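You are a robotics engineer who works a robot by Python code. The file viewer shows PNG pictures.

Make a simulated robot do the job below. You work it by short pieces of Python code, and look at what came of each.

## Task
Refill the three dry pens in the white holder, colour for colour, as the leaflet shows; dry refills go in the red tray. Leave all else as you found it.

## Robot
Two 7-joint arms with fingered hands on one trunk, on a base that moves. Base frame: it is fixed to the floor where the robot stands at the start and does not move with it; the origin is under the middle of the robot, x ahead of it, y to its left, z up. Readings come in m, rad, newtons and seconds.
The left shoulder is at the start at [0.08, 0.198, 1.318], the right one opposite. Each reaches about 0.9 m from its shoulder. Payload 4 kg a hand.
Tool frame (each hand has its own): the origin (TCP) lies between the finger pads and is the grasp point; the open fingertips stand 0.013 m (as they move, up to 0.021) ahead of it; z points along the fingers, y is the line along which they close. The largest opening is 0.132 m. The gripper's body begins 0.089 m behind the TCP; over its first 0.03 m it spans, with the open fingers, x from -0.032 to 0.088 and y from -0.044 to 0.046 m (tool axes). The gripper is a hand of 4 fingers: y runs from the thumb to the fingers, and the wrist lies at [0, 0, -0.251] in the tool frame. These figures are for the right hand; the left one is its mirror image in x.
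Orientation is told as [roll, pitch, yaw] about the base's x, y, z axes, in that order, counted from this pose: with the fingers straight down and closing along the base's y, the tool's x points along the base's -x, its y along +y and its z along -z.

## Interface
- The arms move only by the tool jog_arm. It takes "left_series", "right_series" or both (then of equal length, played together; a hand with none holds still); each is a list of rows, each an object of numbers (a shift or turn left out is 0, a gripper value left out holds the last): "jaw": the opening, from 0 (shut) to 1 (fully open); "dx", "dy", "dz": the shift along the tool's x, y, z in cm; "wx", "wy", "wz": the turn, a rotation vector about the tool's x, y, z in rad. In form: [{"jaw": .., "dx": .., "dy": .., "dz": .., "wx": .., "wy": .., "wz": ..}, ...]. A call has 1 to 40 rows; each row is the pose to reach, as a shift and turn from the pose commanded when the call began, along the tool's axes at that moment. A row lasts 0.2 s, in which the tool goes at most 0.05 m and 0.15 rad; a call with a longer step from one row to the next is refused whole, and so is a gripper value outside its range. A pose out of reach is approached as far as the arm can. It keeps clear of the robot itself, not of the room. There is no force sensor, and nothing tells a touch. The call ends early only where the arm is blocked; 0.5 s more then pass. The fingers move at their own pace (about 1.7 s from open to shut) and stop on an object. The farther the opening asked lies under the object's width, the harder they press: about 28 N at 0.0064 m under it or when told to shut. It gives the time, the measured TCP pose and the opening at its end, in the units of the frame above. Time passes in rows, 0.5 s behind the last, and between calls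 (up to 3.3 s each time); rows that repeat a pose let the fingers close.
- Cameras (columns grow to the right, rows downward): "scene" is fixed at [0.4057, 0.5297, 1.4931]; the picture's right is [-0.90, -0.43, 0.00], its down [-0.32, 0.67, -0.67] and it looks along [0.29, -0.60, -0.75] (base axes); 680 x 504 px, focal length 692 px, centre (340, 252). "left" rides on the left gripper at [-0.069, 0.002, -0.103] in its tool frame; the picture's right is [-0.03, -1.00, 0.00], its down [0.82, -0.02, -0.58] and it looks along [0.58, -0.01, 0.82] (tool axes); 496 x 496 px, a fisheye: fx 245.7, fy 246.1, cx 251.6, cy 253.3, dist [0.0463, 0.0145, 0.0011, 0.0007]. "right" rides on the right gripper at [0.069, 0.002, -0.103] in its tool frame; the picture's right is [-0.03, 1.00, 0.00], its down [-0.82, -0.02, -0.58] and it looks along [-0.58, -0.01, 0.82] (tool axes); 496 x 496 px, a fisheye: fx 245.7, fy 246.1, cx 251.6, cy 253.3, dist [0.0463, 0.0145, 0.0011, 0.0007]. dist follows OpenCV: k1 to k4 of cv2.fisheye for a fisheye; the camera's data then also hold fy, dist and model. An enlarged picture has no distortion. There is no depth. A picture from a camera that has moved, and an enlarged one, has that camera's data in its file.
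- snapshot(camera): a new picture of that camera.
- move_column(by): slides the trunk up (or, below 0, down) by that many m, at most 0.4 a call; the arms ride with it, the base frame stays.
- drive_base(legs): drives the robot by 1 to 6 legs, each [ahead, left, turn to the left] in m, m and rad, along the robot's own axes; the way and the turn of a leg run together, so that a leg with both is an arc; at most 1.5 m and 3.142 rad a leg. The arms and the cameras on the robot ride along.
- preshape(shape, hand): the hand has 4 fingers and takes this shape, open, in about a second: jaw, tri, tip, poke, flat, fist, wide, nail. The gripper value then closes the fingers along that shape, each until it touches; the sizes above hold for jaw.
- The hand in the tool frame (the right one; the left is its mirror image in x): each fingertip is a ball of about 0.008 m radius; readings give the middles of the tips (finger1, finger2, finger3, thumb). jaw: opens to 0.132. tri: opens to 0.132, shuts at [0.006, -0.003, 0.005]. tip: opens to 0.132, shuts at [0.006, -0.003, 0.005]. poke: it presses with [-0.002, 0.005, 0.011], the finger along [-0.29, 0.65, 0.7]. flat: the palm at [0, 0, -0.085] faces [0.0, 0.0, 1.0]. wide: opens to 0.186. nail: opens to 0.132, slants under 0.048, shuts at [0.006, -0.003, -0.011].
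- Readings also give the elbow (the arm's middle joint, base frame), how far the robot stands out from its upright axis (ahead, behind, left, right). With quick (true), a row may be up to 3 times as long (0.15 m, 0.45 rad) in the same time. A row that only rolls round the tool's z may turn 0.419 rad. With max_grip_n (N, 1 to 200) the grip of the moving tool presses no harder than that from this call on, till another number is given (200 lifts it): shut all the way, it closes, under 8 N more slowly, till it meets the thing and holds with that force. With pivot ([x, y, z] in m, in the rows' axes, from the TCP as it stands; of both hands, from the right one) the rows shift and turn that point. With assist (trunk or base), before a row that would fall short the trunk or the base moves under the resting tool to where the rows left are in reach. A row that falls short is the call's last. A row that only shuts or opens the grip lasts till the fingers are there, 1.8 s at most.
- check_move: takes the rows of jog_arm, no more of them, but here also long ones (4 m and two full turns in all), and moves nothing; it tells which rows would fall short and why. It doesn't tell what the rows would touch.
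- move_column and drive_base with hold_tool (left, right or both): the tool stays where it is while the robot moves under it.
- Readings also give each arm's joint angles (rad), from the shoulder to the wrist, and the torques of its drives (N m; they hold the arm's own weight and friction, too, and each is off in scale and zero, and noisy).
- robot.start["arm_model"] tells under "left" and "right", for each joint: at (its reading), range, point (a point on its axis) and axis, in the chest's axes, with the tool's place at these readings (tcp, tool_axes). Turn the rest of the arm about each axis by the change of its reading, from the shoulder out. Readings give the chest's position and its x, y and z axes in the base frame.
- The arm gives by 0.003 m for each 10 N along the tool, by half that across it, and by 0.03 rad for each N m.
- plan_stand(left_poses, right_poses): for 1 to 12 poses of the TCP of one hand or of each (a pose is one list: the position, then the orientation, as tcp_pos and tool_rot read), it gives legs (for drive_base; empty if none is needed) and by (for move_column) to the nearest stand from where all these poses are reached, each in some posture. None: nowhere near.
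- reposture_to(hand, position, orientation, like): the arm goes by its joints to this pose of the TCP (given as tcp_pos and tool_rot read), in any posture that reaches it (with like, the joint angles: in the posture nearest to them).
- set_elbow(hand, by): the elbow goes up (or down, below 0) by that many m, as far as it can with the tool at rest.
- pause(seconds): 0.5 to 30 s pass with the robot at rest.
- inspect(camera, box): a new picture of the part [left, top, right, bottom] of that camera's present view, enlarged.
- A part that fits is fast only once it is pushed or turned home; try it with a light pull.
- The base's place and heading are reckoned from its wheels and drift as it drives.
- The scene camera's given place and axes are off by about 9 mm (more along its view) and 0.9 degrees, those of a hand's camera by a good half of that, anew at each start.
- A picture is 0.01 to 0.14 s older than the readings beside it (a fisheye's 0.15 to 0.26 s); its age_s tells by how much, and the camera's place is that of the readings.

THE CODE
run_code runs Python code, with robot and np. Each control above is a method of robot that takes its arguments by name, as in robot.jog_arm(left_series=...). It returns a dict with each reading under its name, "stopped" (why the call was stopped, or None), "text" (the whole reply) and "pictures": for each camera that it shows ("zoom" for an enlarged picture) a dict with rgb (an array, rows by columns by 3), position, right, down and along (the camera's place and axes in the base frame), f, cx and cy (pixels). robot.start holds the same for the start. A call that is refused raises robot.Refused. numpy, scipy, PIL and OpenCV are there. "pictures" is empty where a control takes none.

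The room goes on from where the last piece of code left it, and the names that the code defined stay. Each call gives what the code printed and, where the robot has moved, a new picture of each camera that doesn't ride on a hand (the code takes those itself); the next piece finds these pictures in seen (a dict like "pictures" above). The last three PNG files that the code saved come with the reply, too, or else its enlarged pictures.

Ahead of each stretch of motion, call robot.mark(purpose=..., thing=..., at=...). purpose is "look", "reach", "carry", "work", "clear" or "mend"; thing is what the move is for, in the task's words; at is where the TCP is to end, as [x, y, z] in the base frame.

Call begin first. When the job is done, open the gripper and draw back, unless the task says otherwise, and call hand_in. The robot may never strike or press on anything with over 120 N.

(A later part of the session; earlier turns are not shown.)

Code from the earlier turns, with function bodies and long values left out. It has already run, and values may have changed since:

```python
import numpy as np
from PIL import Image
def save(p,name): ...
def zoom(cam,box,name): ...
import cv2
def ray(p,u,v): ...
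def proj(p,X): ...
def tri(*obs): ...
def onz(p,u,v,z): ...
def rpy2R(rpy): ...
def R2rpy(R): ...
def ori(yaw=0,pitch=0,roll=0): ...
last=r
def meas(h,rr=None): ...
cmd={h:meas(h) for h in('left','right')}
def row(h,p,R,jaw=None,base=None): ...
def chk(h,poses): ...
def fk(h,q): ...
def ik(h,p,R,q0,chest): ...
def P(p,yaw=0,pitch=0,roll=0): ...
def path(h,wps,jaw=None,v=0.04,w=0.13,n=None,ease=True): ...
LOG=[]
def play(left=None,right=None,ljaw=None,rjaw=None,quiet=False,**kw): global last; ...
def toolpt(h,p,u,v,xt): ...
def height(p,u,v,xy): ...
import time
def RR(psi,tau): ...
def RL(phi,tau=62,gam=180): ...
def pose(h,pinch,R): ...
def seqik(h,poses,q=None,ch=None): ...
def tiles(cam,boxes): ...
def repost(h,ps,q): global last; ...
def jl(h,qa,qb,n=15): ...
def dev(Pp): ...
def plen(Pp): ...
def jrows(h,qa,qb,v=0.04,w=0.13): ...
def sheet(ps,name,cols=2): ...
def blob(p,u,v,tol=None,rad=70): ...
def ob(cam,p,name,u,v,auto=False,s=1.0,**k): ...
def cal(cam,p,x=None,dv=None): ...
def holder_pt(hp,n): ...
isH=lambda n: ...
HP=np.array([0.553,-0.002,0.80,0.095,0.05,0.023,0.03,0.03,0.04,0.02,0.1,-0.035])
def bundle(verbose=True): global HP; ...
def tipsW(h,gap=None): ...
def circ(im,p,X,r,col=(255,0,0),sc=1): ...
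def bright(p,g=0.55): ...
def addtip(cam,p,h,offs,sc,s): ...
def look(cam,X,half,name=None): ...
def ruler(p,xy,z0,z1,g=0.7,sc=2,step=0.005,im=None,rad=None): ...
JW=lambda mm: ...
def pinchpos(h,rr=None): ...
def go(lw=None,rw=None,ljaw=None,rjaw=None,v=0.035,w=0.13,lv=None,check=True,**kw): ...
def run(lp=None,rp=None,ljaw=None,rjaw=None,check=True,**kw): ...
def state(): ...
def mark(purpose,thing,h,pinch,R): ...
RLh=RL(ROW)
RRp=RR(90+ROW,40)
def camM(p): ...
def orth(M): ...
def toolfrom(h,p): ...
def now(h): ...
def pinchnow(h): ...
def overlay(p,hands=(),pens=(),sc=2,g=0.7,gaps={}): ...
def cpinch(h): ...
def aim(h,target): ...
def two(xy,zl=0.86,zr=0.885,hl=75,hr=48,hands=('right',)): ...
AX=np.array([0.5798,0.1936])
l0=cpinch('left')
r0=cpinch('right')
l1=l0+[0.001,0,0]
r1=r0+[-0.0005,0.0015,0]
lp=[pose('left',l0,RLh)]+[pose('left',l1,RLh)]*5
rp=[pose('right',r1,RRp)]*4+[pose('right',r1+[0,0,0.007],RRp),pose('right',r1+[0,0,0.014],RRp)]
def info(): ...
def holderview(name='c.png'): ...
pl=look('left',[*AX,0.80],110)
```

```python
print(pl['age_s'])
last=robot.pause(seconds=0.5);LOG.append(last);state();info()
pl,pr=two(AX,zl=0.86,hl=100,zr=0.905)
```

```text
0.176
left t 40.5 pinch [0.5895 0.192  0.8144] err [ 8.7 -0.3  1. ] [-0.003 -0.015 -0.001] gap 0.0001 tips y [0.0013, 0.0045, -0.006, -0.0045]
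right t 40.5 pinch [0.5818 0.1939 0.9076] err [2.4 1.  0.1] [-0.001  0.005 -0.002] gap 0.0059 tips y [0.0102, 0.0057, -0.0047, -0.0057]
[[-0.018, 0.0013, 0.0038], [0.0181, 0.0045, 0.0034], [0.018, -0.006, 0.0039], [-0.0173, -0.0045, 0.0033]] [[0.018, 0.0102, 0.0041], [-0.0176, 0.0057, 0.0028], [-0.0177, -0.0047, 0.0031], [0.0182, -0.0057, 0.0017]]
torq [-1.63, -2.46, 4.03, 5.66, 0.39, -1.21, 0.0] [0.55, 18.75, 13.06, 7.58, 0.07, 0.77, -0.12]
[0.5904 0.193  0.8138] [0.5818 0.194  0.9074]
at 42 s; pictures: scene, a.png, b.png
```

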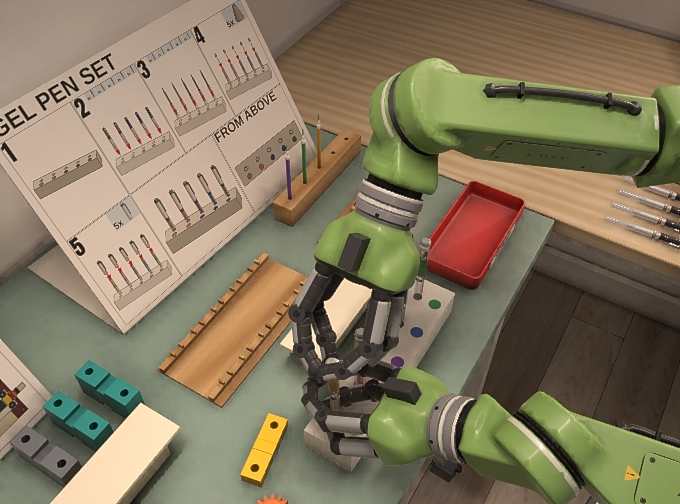

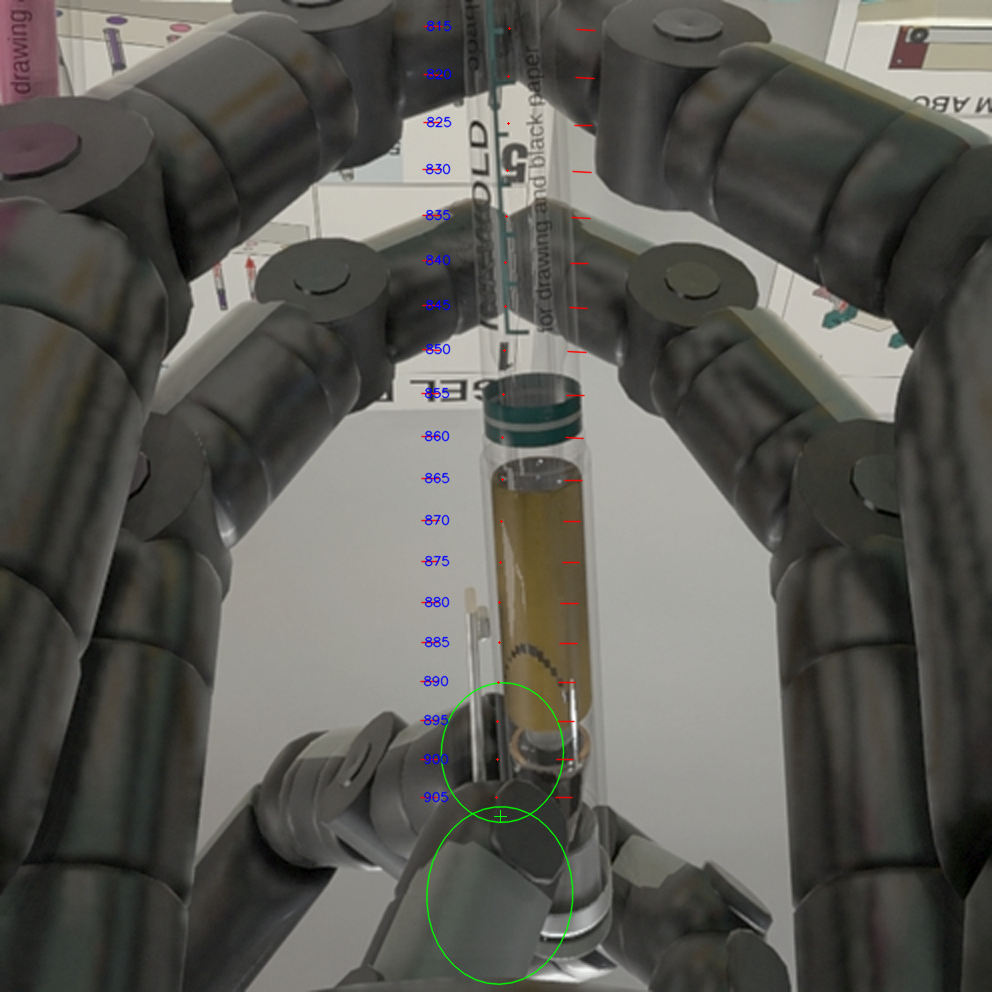

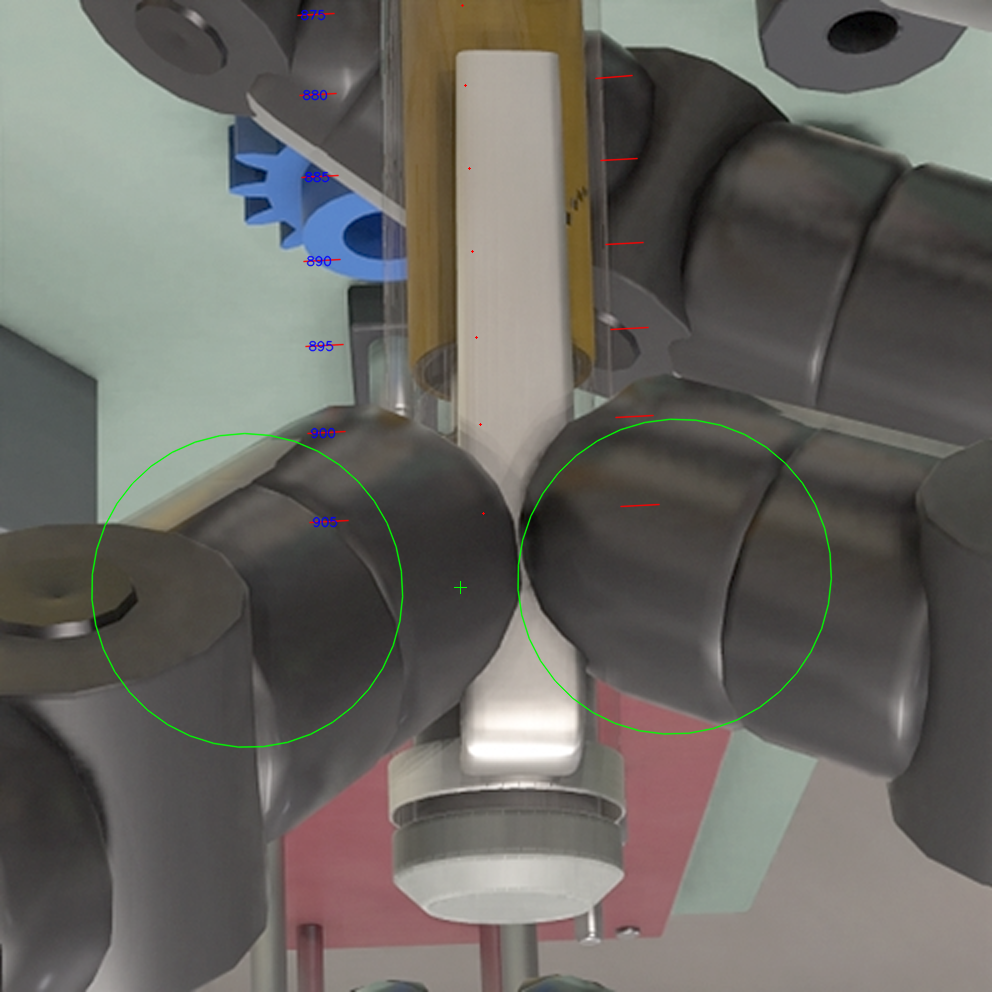

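```python
AX=np.array([0.580,0.1930])
l0=cpinch('left');r0=cpinch('right')
mark('mend','orange pen','right',r0+[0,-0.0065,-0.021],RRp)
rp=[pose('right',r0,RRp)]*2+[pose('right',r0+[0,-0.0065*k/3,0],RRp) for k in(1,2,3)]
run([pose('left',l0+[0.003,0,0],RLh)]*2+[pose('left',l0,RLh)]*3,rp,ljaw=JW(17))
time.sleep(1);info()
pl,pr=two(AX,zl=0.86,hl=110,zr=0.905)
```

```text
left t 43.2 pinch [0.5803 0.193  0.8134] err [-0.2  0.7 -0.1] [-0.002  0.002  0.001] gap 0.0169 tips y [0.0162, 0.0164, -0.0154, -0.0168]
right t 43.2 pinch [0.5793 0.1861 0.9081] err [-0.2 -0.2  0.6] [-0.001  0.    -0.   ] gap 0.0 tips y [0.0045, 0.0044, -0.0045, -0.0036]
[[-0.0178, 0.0162, 0.0052], [0.0187, 0.0164, 0.0052], [0.0178, -0.0154, 0.0048], [-0.0196, -0.0168, 0.0055]] [[0.0186, 0.0045, 0.0046], [-0.0179, 0.0044, 0.0056], [-0.0181, -0.0045, 0.0053], [0.0179, -0.0036, 0.0037]]
torq [-0.65, 4.4, 12.04, 9.97, 0.22, 0.92, -0.14] [0.04, 18.85, 12.96, 7.05, 0.77, 0.39, -0.12]
[0.5807 0.1934 0.8133] [0.5812 0.1862 0.9084]
at 43 s; pictures: scene, a.png, b.png
```

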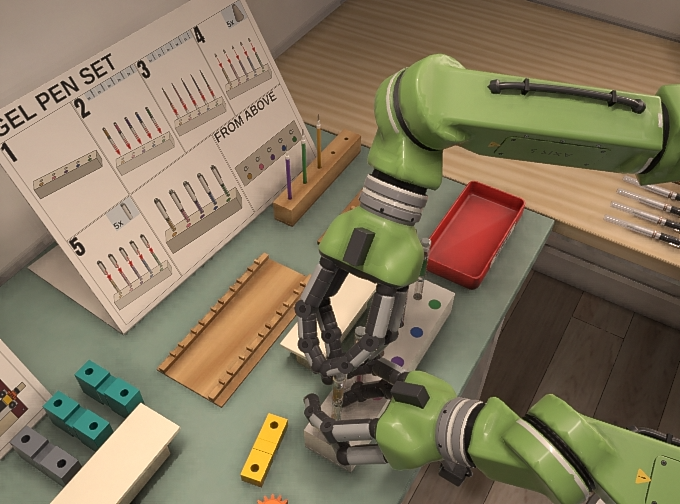

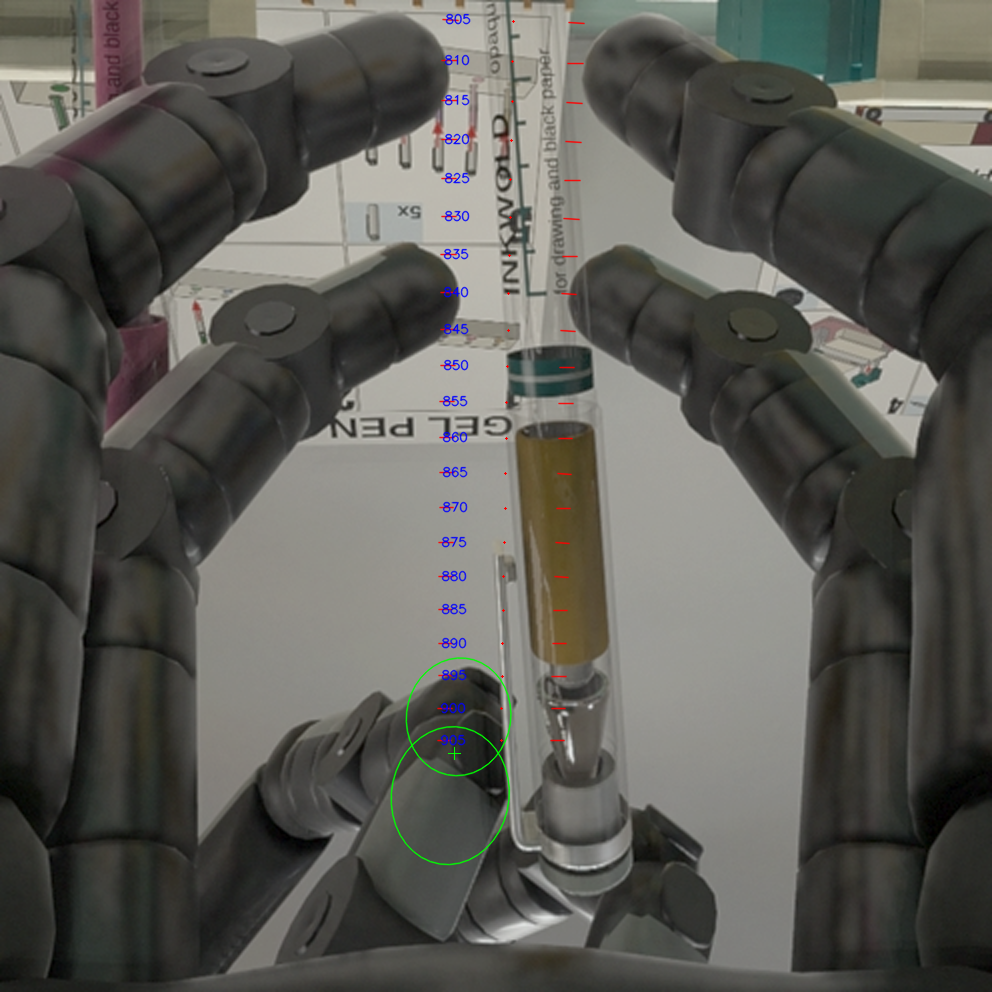

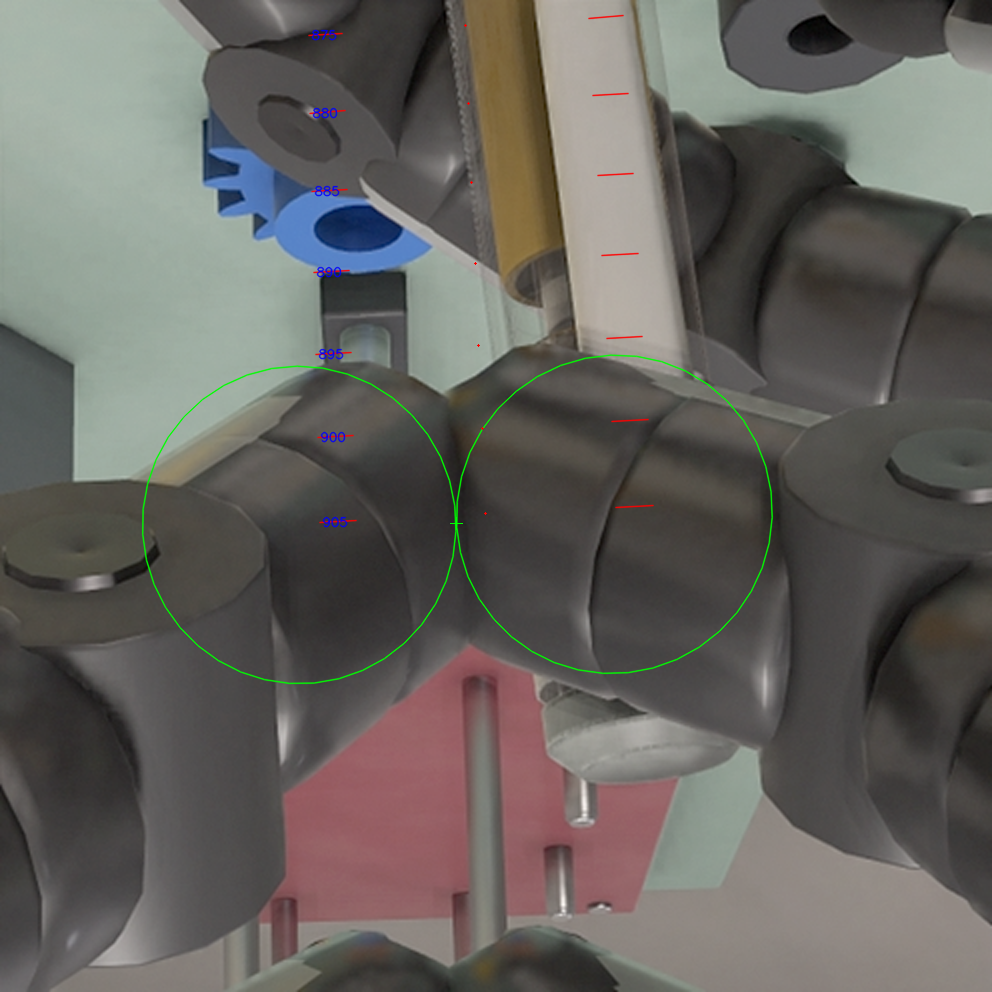

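```python
pl,pr=two(AX,zl=0.86,hl=110,zr=0.90,hr=70)
print(pinchnow('left'),pinchnow('right'))
```

```text
[0.5807 0.1934 0.8133] [0.5812 0.1862 0.9084]
at 43 s; pictures: a.png, b.png
```

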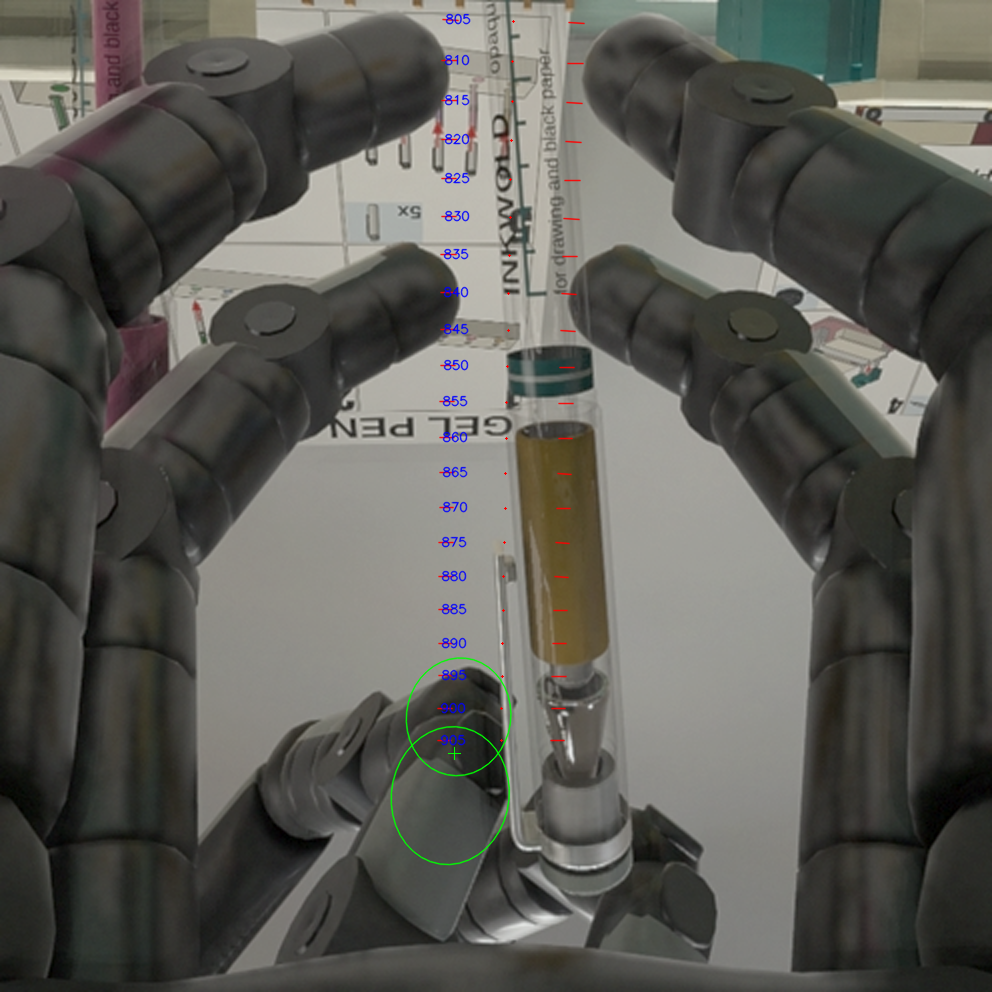

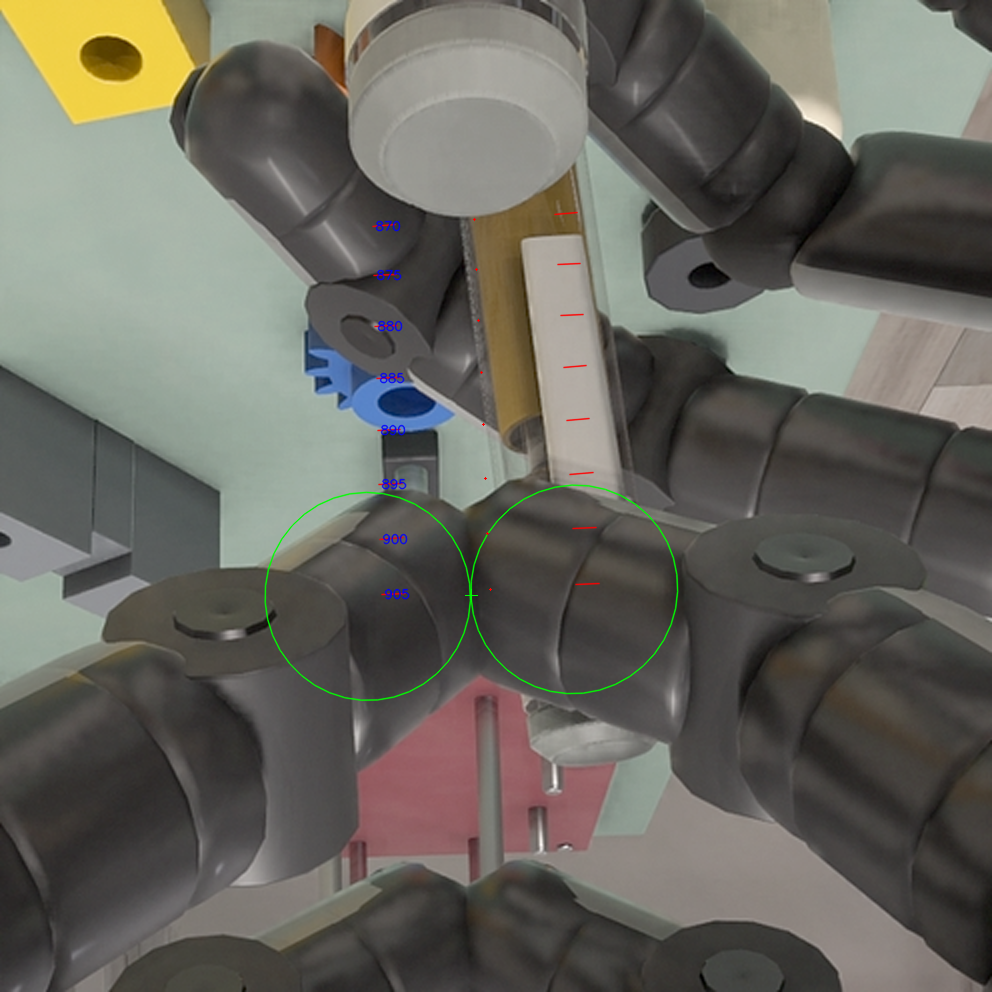

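```python
r0=cpinch('right');l0=cpinch('left')
rt=aim('right',[0.5775,0.187,0.905])
mark('mend','orange pen','right',rt,RRp)
run([pose('left',l0,RLh)]*5,path('right',[pose('right',rt,RRp)],n=5),ljaw=[JW(17),JW(17),JW(11.5),JW(11.5),JW(11.5)],rjaw=JW(22),max_grip_n=3)
info()
pl,pr=two(AX,zl=0.86,hl=110,zr=0.90,hr=70)
```

```text
left t 44.8 pinch [0.5803 0.193  0.8134] err [-0.2  0.7 -0.1] [-0.002  0.002  0.001] gap 0.0133 tips y [0.0112, 0.0094, -0.0106, -0.0127]
right t 44.8 pinch [0.5751 0.1882 0.9049] err [-0.7  1.   0.9] [-0.004  0.001 -0.001] gap 0.0221 tips y [0.0198, 0.0185, -0.0191, -0.0191]
[[-0.0183, 0.0112, 0.0046], [0.0181, 0.0094, 0.0031], [0.0183, -0.0106, 0.0028], [-0.0194, -0.0127, 0.0037]] [[0.018, 0.0198, 0.0052], [-0.0179, 0.0185, 0.0053], [-0.0186, -0.0191, 0.0047], [0.0176, -0.0191, 0.0045]]
torq [-0.44, 4.28, 12.11, 10.2, 0.2, 0.99, -0.12] [-0.17, 18.8, 12.6, 7.25, 0.71, 0.45, -0.08]
[0.5805 0.1934 0.8134] [0.5755 0.1882 0.9047]
at 45 s; pictures: scene, a.png, b.png
```

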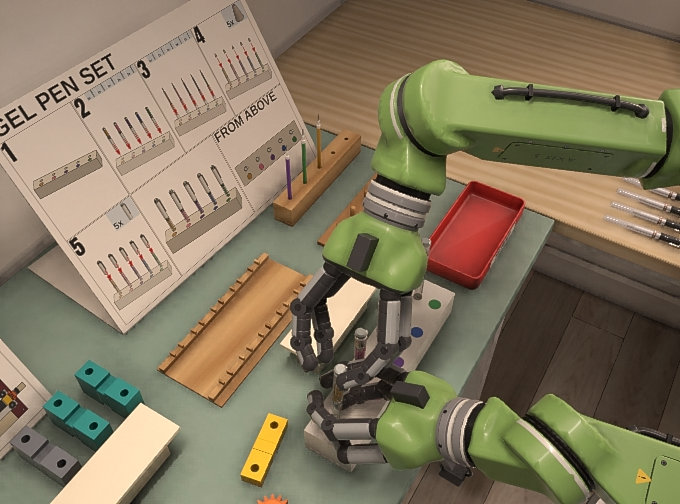

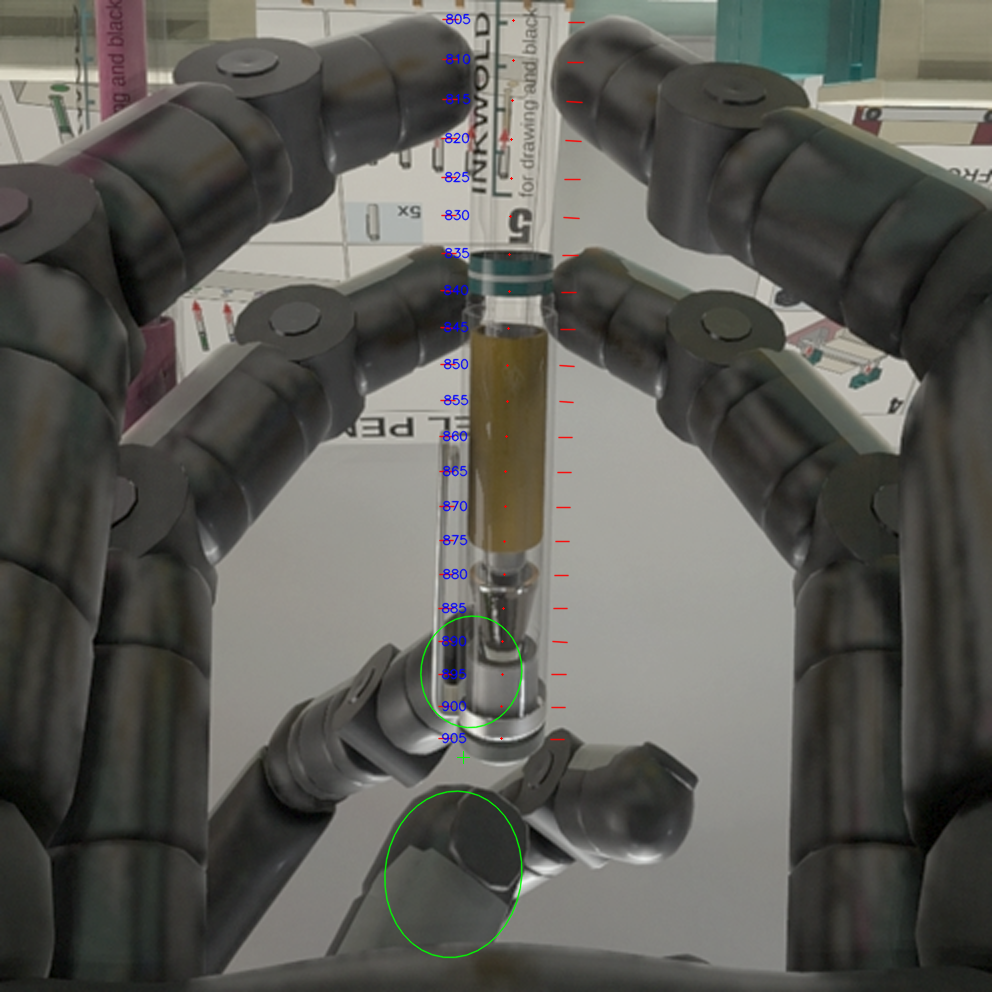

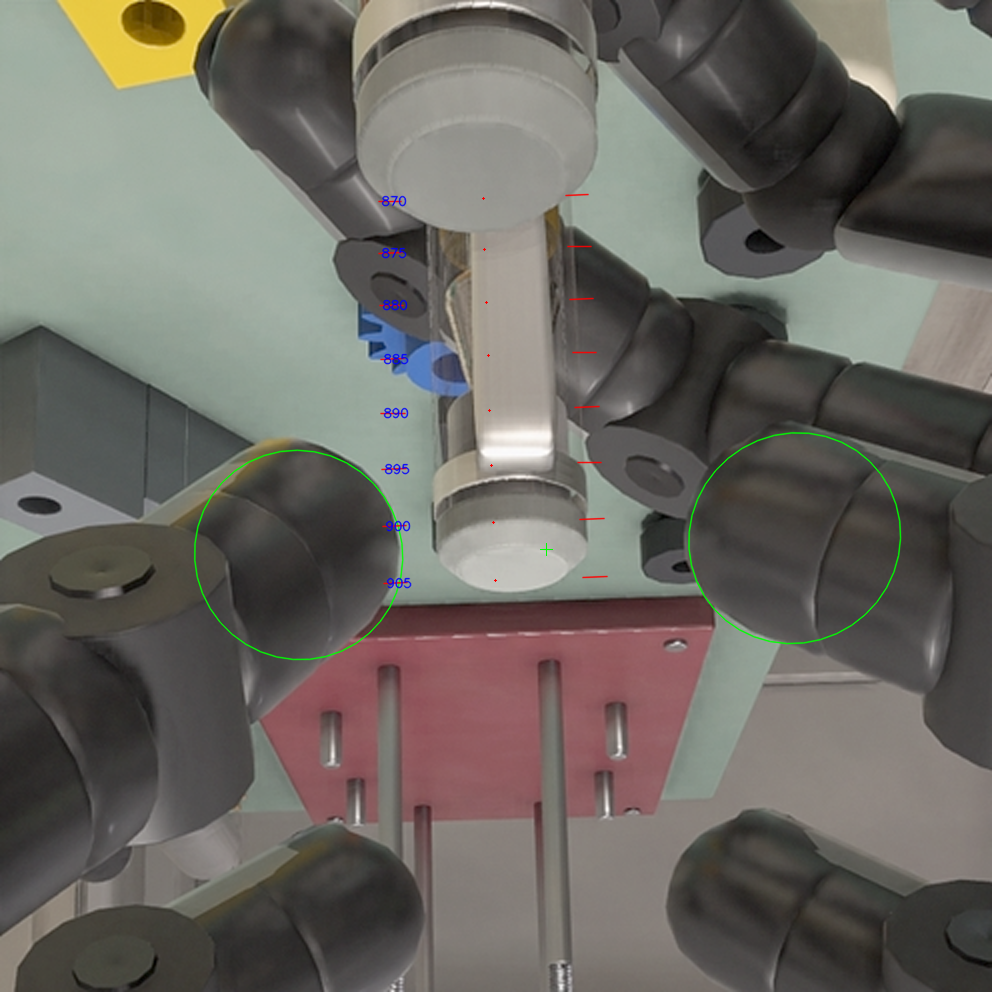

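```python
def tipsNow(h):
    t,R=now(h);return [t+R@np.array(x) for x in last[h+'_fingertips']]
pr=look('right',[AX[0],AX[1],0.84],75)
im=overlay(pr,[],[(AX,0.80,0.905)])
for X in tipsNow('left'):circ(im,cal('right',pr),X,0.008,(0,255,0),2)
Image.fromarray(im).save('a.png')
ps=look('scene',[AX[0],AX[1],0.84],45)
im=overlay(ps,[],[(AX,0.80,0.905)],sc=1.5)
for X in tipsNow('left')+tipsNow('right'):circ(im,cal('scene',ps),X,0.008,(0,255,0),1.5)
Image.fromarray(im).save('b.png')
```

```text
at 45 s; pictures: a.png, b.png
```

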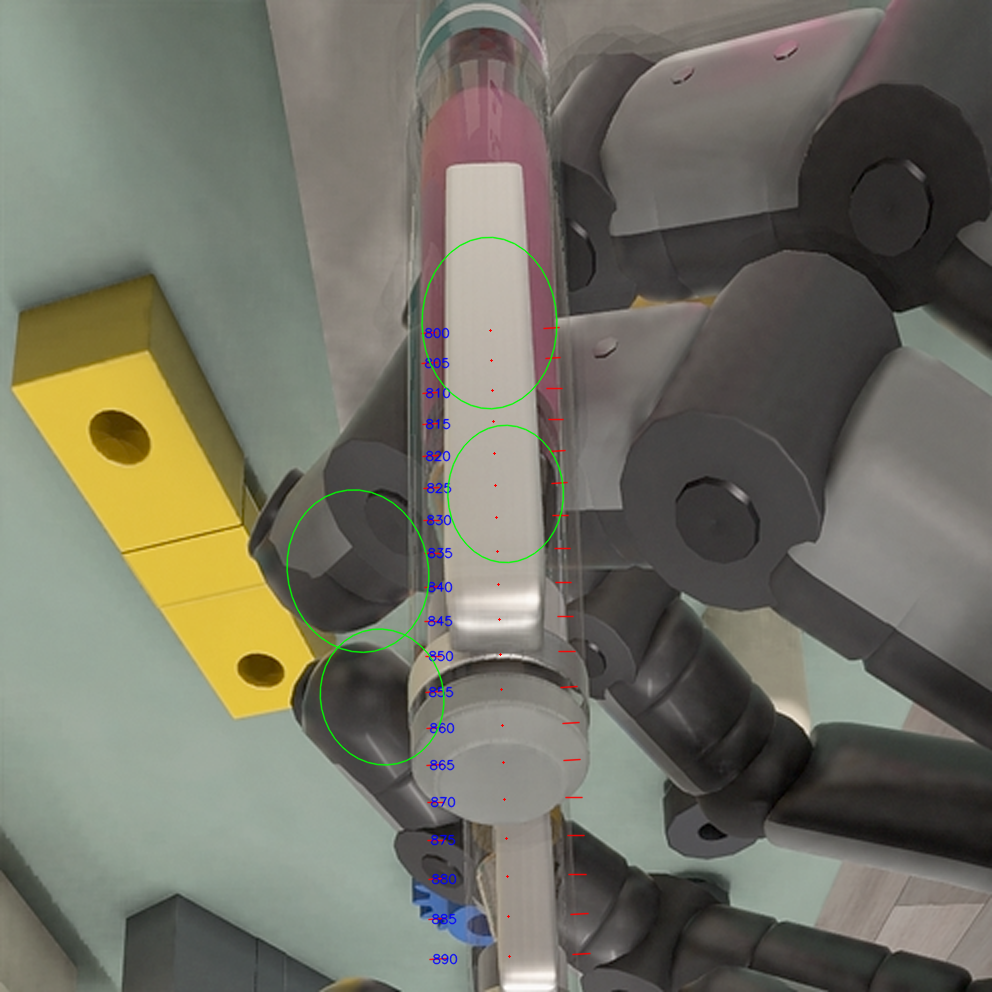

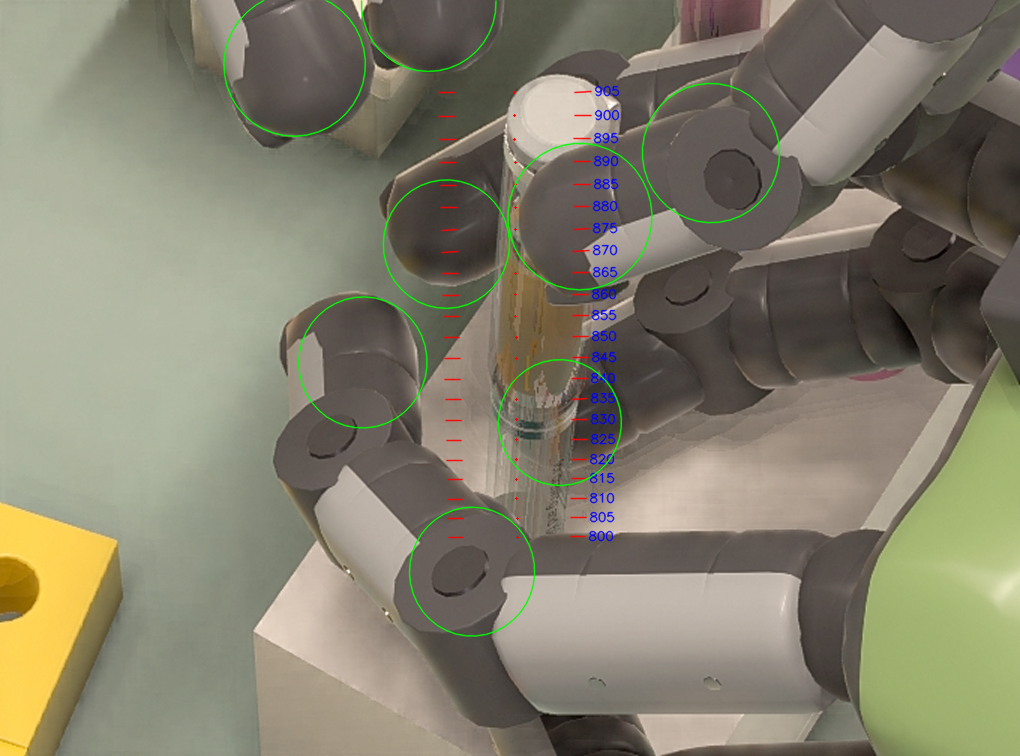

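```python
rt=aim('right',[0.5765,0.1932,0.882])
mark('reach','orange pen cap','right',rt,RRp)
rp=path('right',[pose('right',rt+[0,0,0.012],RRp),pose('right',rt,RRp)],v=0.007)
run(None,rp+[rp[-1]],rjaw=[JW(22)]*(len(rp)-1)+[JW(17)]*2)
info()
pl,pr=two(AX,zl=0.85,hl=95)
```

```text
left t 46.3 pinch [0.5802 0.193  0.8135] err [-0.3  0.7  0. ] [-0.002  0.002  0.001] gap 0.0116 tips y [0.013, 0.0133, -0.012, -0.0133]
right t 46.3 pinch [0.5764 0.191  0.8821] err [-0.3 -1.1  0.8] [-0.004  0.001 -0.001] gap 0.0164 tips y [0.0162, 0.0169, -0.0157, -0.0158]
[[-0.0181, 0.013, 0.0045], [0.0179, 0.0133, 0.0061], [0.0183, -0.012, 0.0036], [-0.0185, -0.0133, 0.0045]] [[0.0182, 0.0162, 0.005], [-0.0175, 0.0169, 0.0049], [-0.0182, -0.0157, 0.0049], [0.018, -0.0158, 0.0048]]
torq [-0.52, 4.11, 11.72, 9.93, 0.24, 0.89, -0.09] [-0.26, 18.19, 13.16, 7.34, 0.63, 0.46, -0.02]
[0.5805 0.1934 0.8135] [0.5771 0.1924 0.8825]
at 46 s; pictures: scene, a.png, b.png
```

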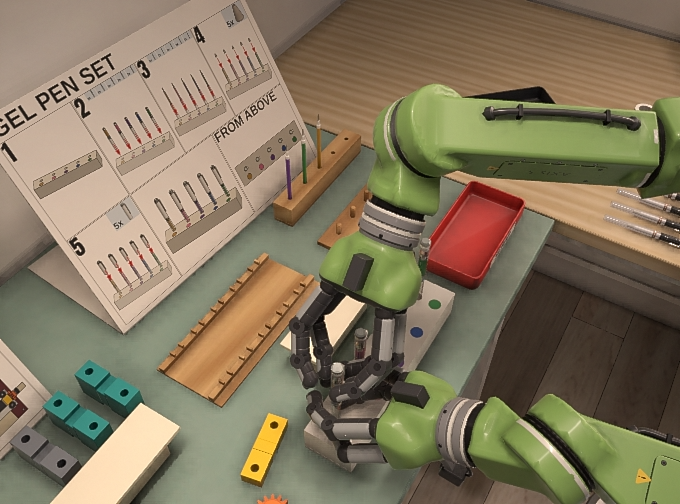

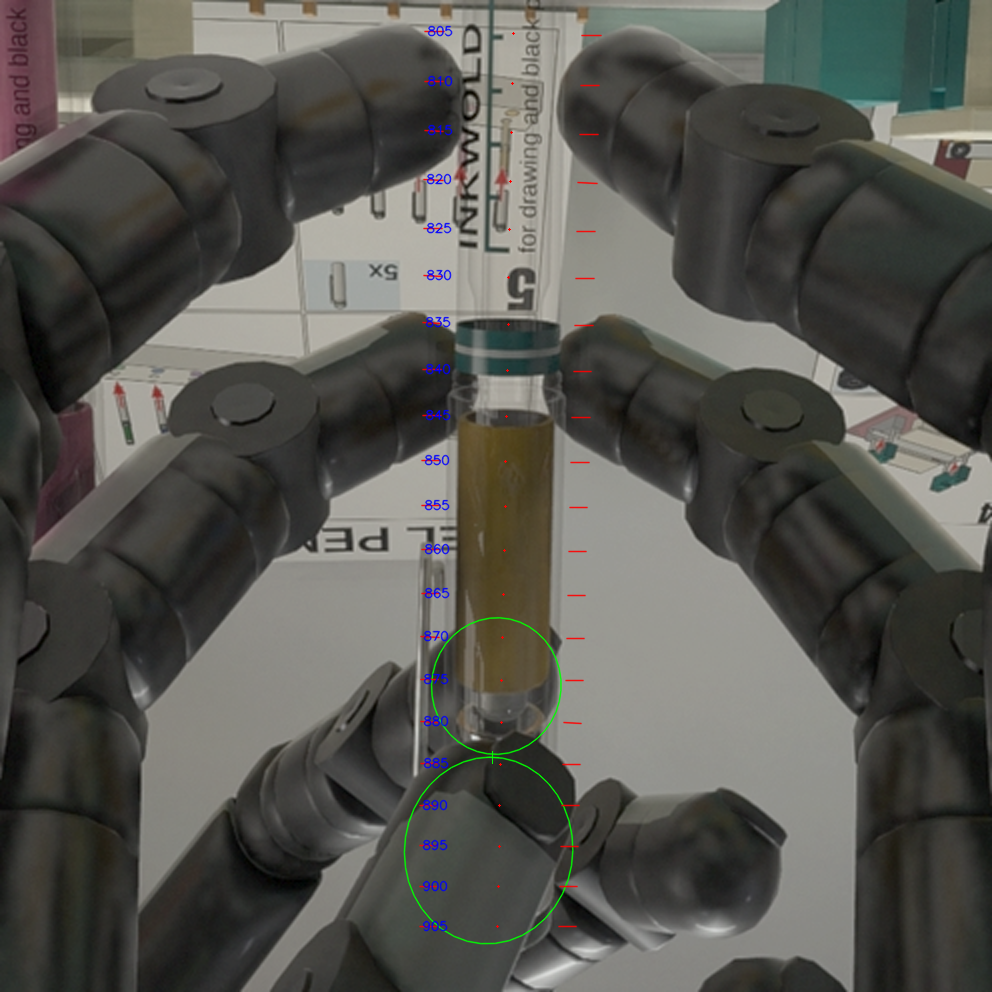

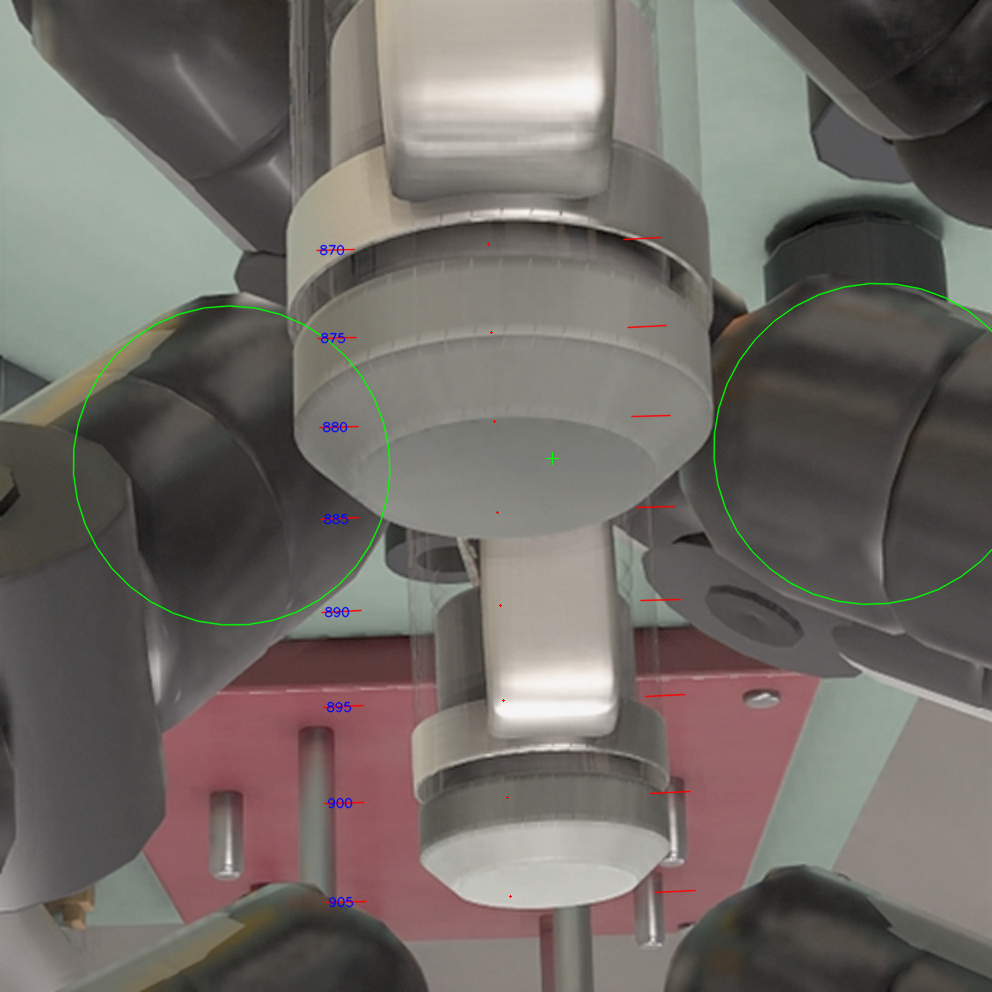

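```python
l0=cpinch('left');r0=cpinch('right')+[0.0003,0.0012,0]
Z=np.array([0,0,1.])
lz=[0,0,-0.0005,-0.001,-0.004,-0.0045,0]
rz=[0,0,0.0005,0.001,0.030,0.031,0.014]
mark('work','orange pen cap','right',r0+Z*0.014,RRp)
run([pose('left',l0+Z*z,RLh) for z in lz],[pose('right',r0+Z*z,RRp) for z in rz],
    ljaw=[JW(11.5)]*2+[0]*4+[JW(11.5)],rjaw=[JW(13.5)]*2+[0]*4+[JW(14)],max_grip_n=200)
info()
pl,pr=two(AX,zl=0.86,hl=110,zr=0.90,hr=60)
```

```text
left t 48.5 pinch [0.5799 0.192  0.8142] err [-0.7 -0.3  0.8] [-0.001 -0.003  0.001] gap 0.012 tips y [0.012, 0.0075, -0.0068, -0.012]
right t 48.5 pinch [0.5766 0.1939 0.9085] err [-0.6  0.5 13.2] [ 0.003 -0.01  -0.001] gap 0.0122 tips y [0.0011, 0.0128, -0.0123, -0.0147]
[[-0.0179, 0.012, 0.0053], [0.0176, 0.0075, 0.0017], [0.0174, -0.0068, 0.0012], [-0.0179, -0.012, 0.0046]] [[0.018, 0.0011, -0.0016], [-0.0179, 0.0128, 0.0047], [-0.0182, -0.0123, 0.005], [0.0173, -0.0147, 0.0049]]
torq [-0.76, 3.99, 12.04, 9.64, 0.21, 0.71, -0.04] [-0.12, 6.98, 2.68, -0.53, -1.78, -1.3, -0.05]
[0.5774 0.1933 0.8154] [0.5782 0.196  0.9084]
at 48 s; pictures: scene, a.png, b.png
```

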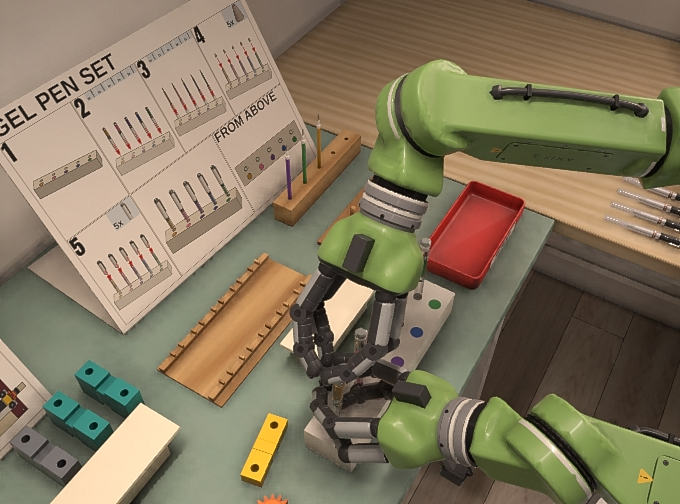

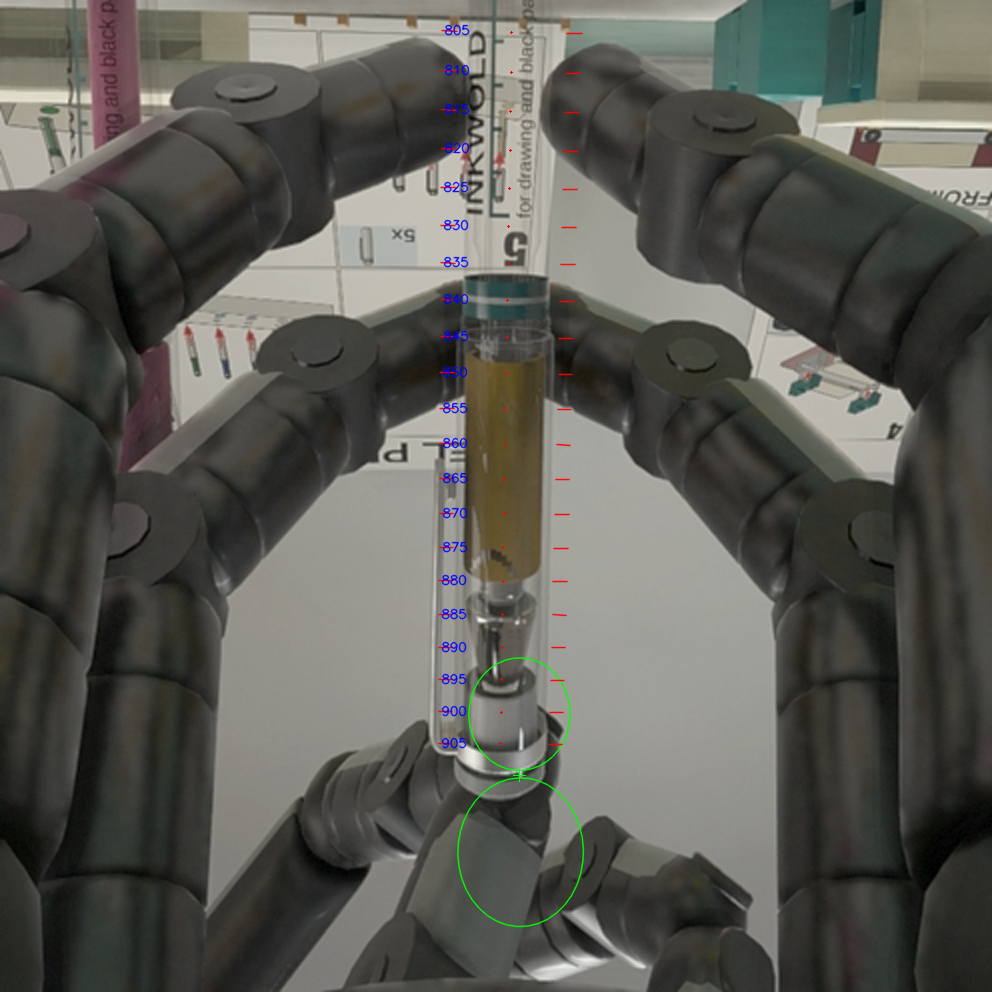

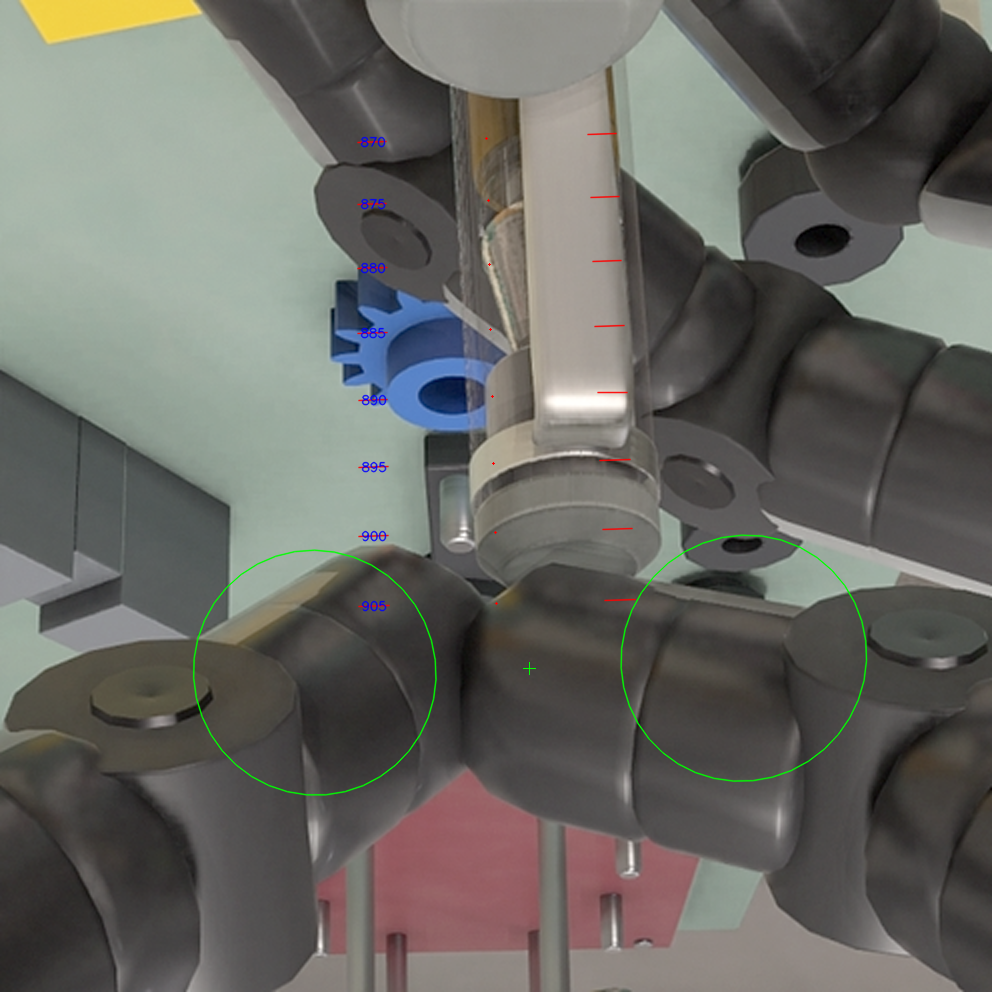

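```python
r0=cpinch('right')
rt=np.array([r0[0]+0.001,r0[1]-0.0002,0.8795])
mark('mend','orange pen cap','right',rt,RRp)
up=np.array([rt[0],rt[1],0.916])
rp=[pose('right',up,RRp)]*3+[pose('right',[rt[0],rt[1],z],RRp) for z in(0.904,0.892,0.883,0.8795,0.8795)]
run([cmd['left']]*8,rp,rjaw=[JW(22)]*6+[JW(17)]*2,ljaw=JW(15))
info()
pl,pr=two(AX,zl=0.85,hl=95)
```

```text
left t 50.6 pinch [0.5814 0.1942 0.8129] err [ 0.8  1.9 -0.6] [-0.001  0.     0.001] gap 0.0147 tips y [0.012, 0.0086, -0.0075, -0.012]
right t 50.6 pinch [0.5767 0.1929 0.8799] err [-1.3 -0.2  0.4] [-0.002 -0.001 -0.002] gap 0.0169 tips y [0.016, 0.016, -0.0163, -0.0158]
[[-0.0177, 0.012, 0.0041], [0.0181, 0.0086, 0.0009], [0.0182, -0.0075, 0.0006], [-0.0179, -0.012, 0.0046]] [[0.0185, 0.016, 0.0044], [-0.0184, 0.016, 0.0048], [-0.0173, -0.0163, 0.005], [0.0177, -0.0158, 0.0051]]
torq [-0.53, 3.65, 12.03, 10.36, 0.15, 0.79, -0.1] [-0.36, 18.42, 13.05, 7.27, 0.65, 0.42, -0.04]
[0.5804 0.1935 0.8154] [0.5767 0.1941 0.8801]
at 51 s; pictures: scene, a.png, b.png
```

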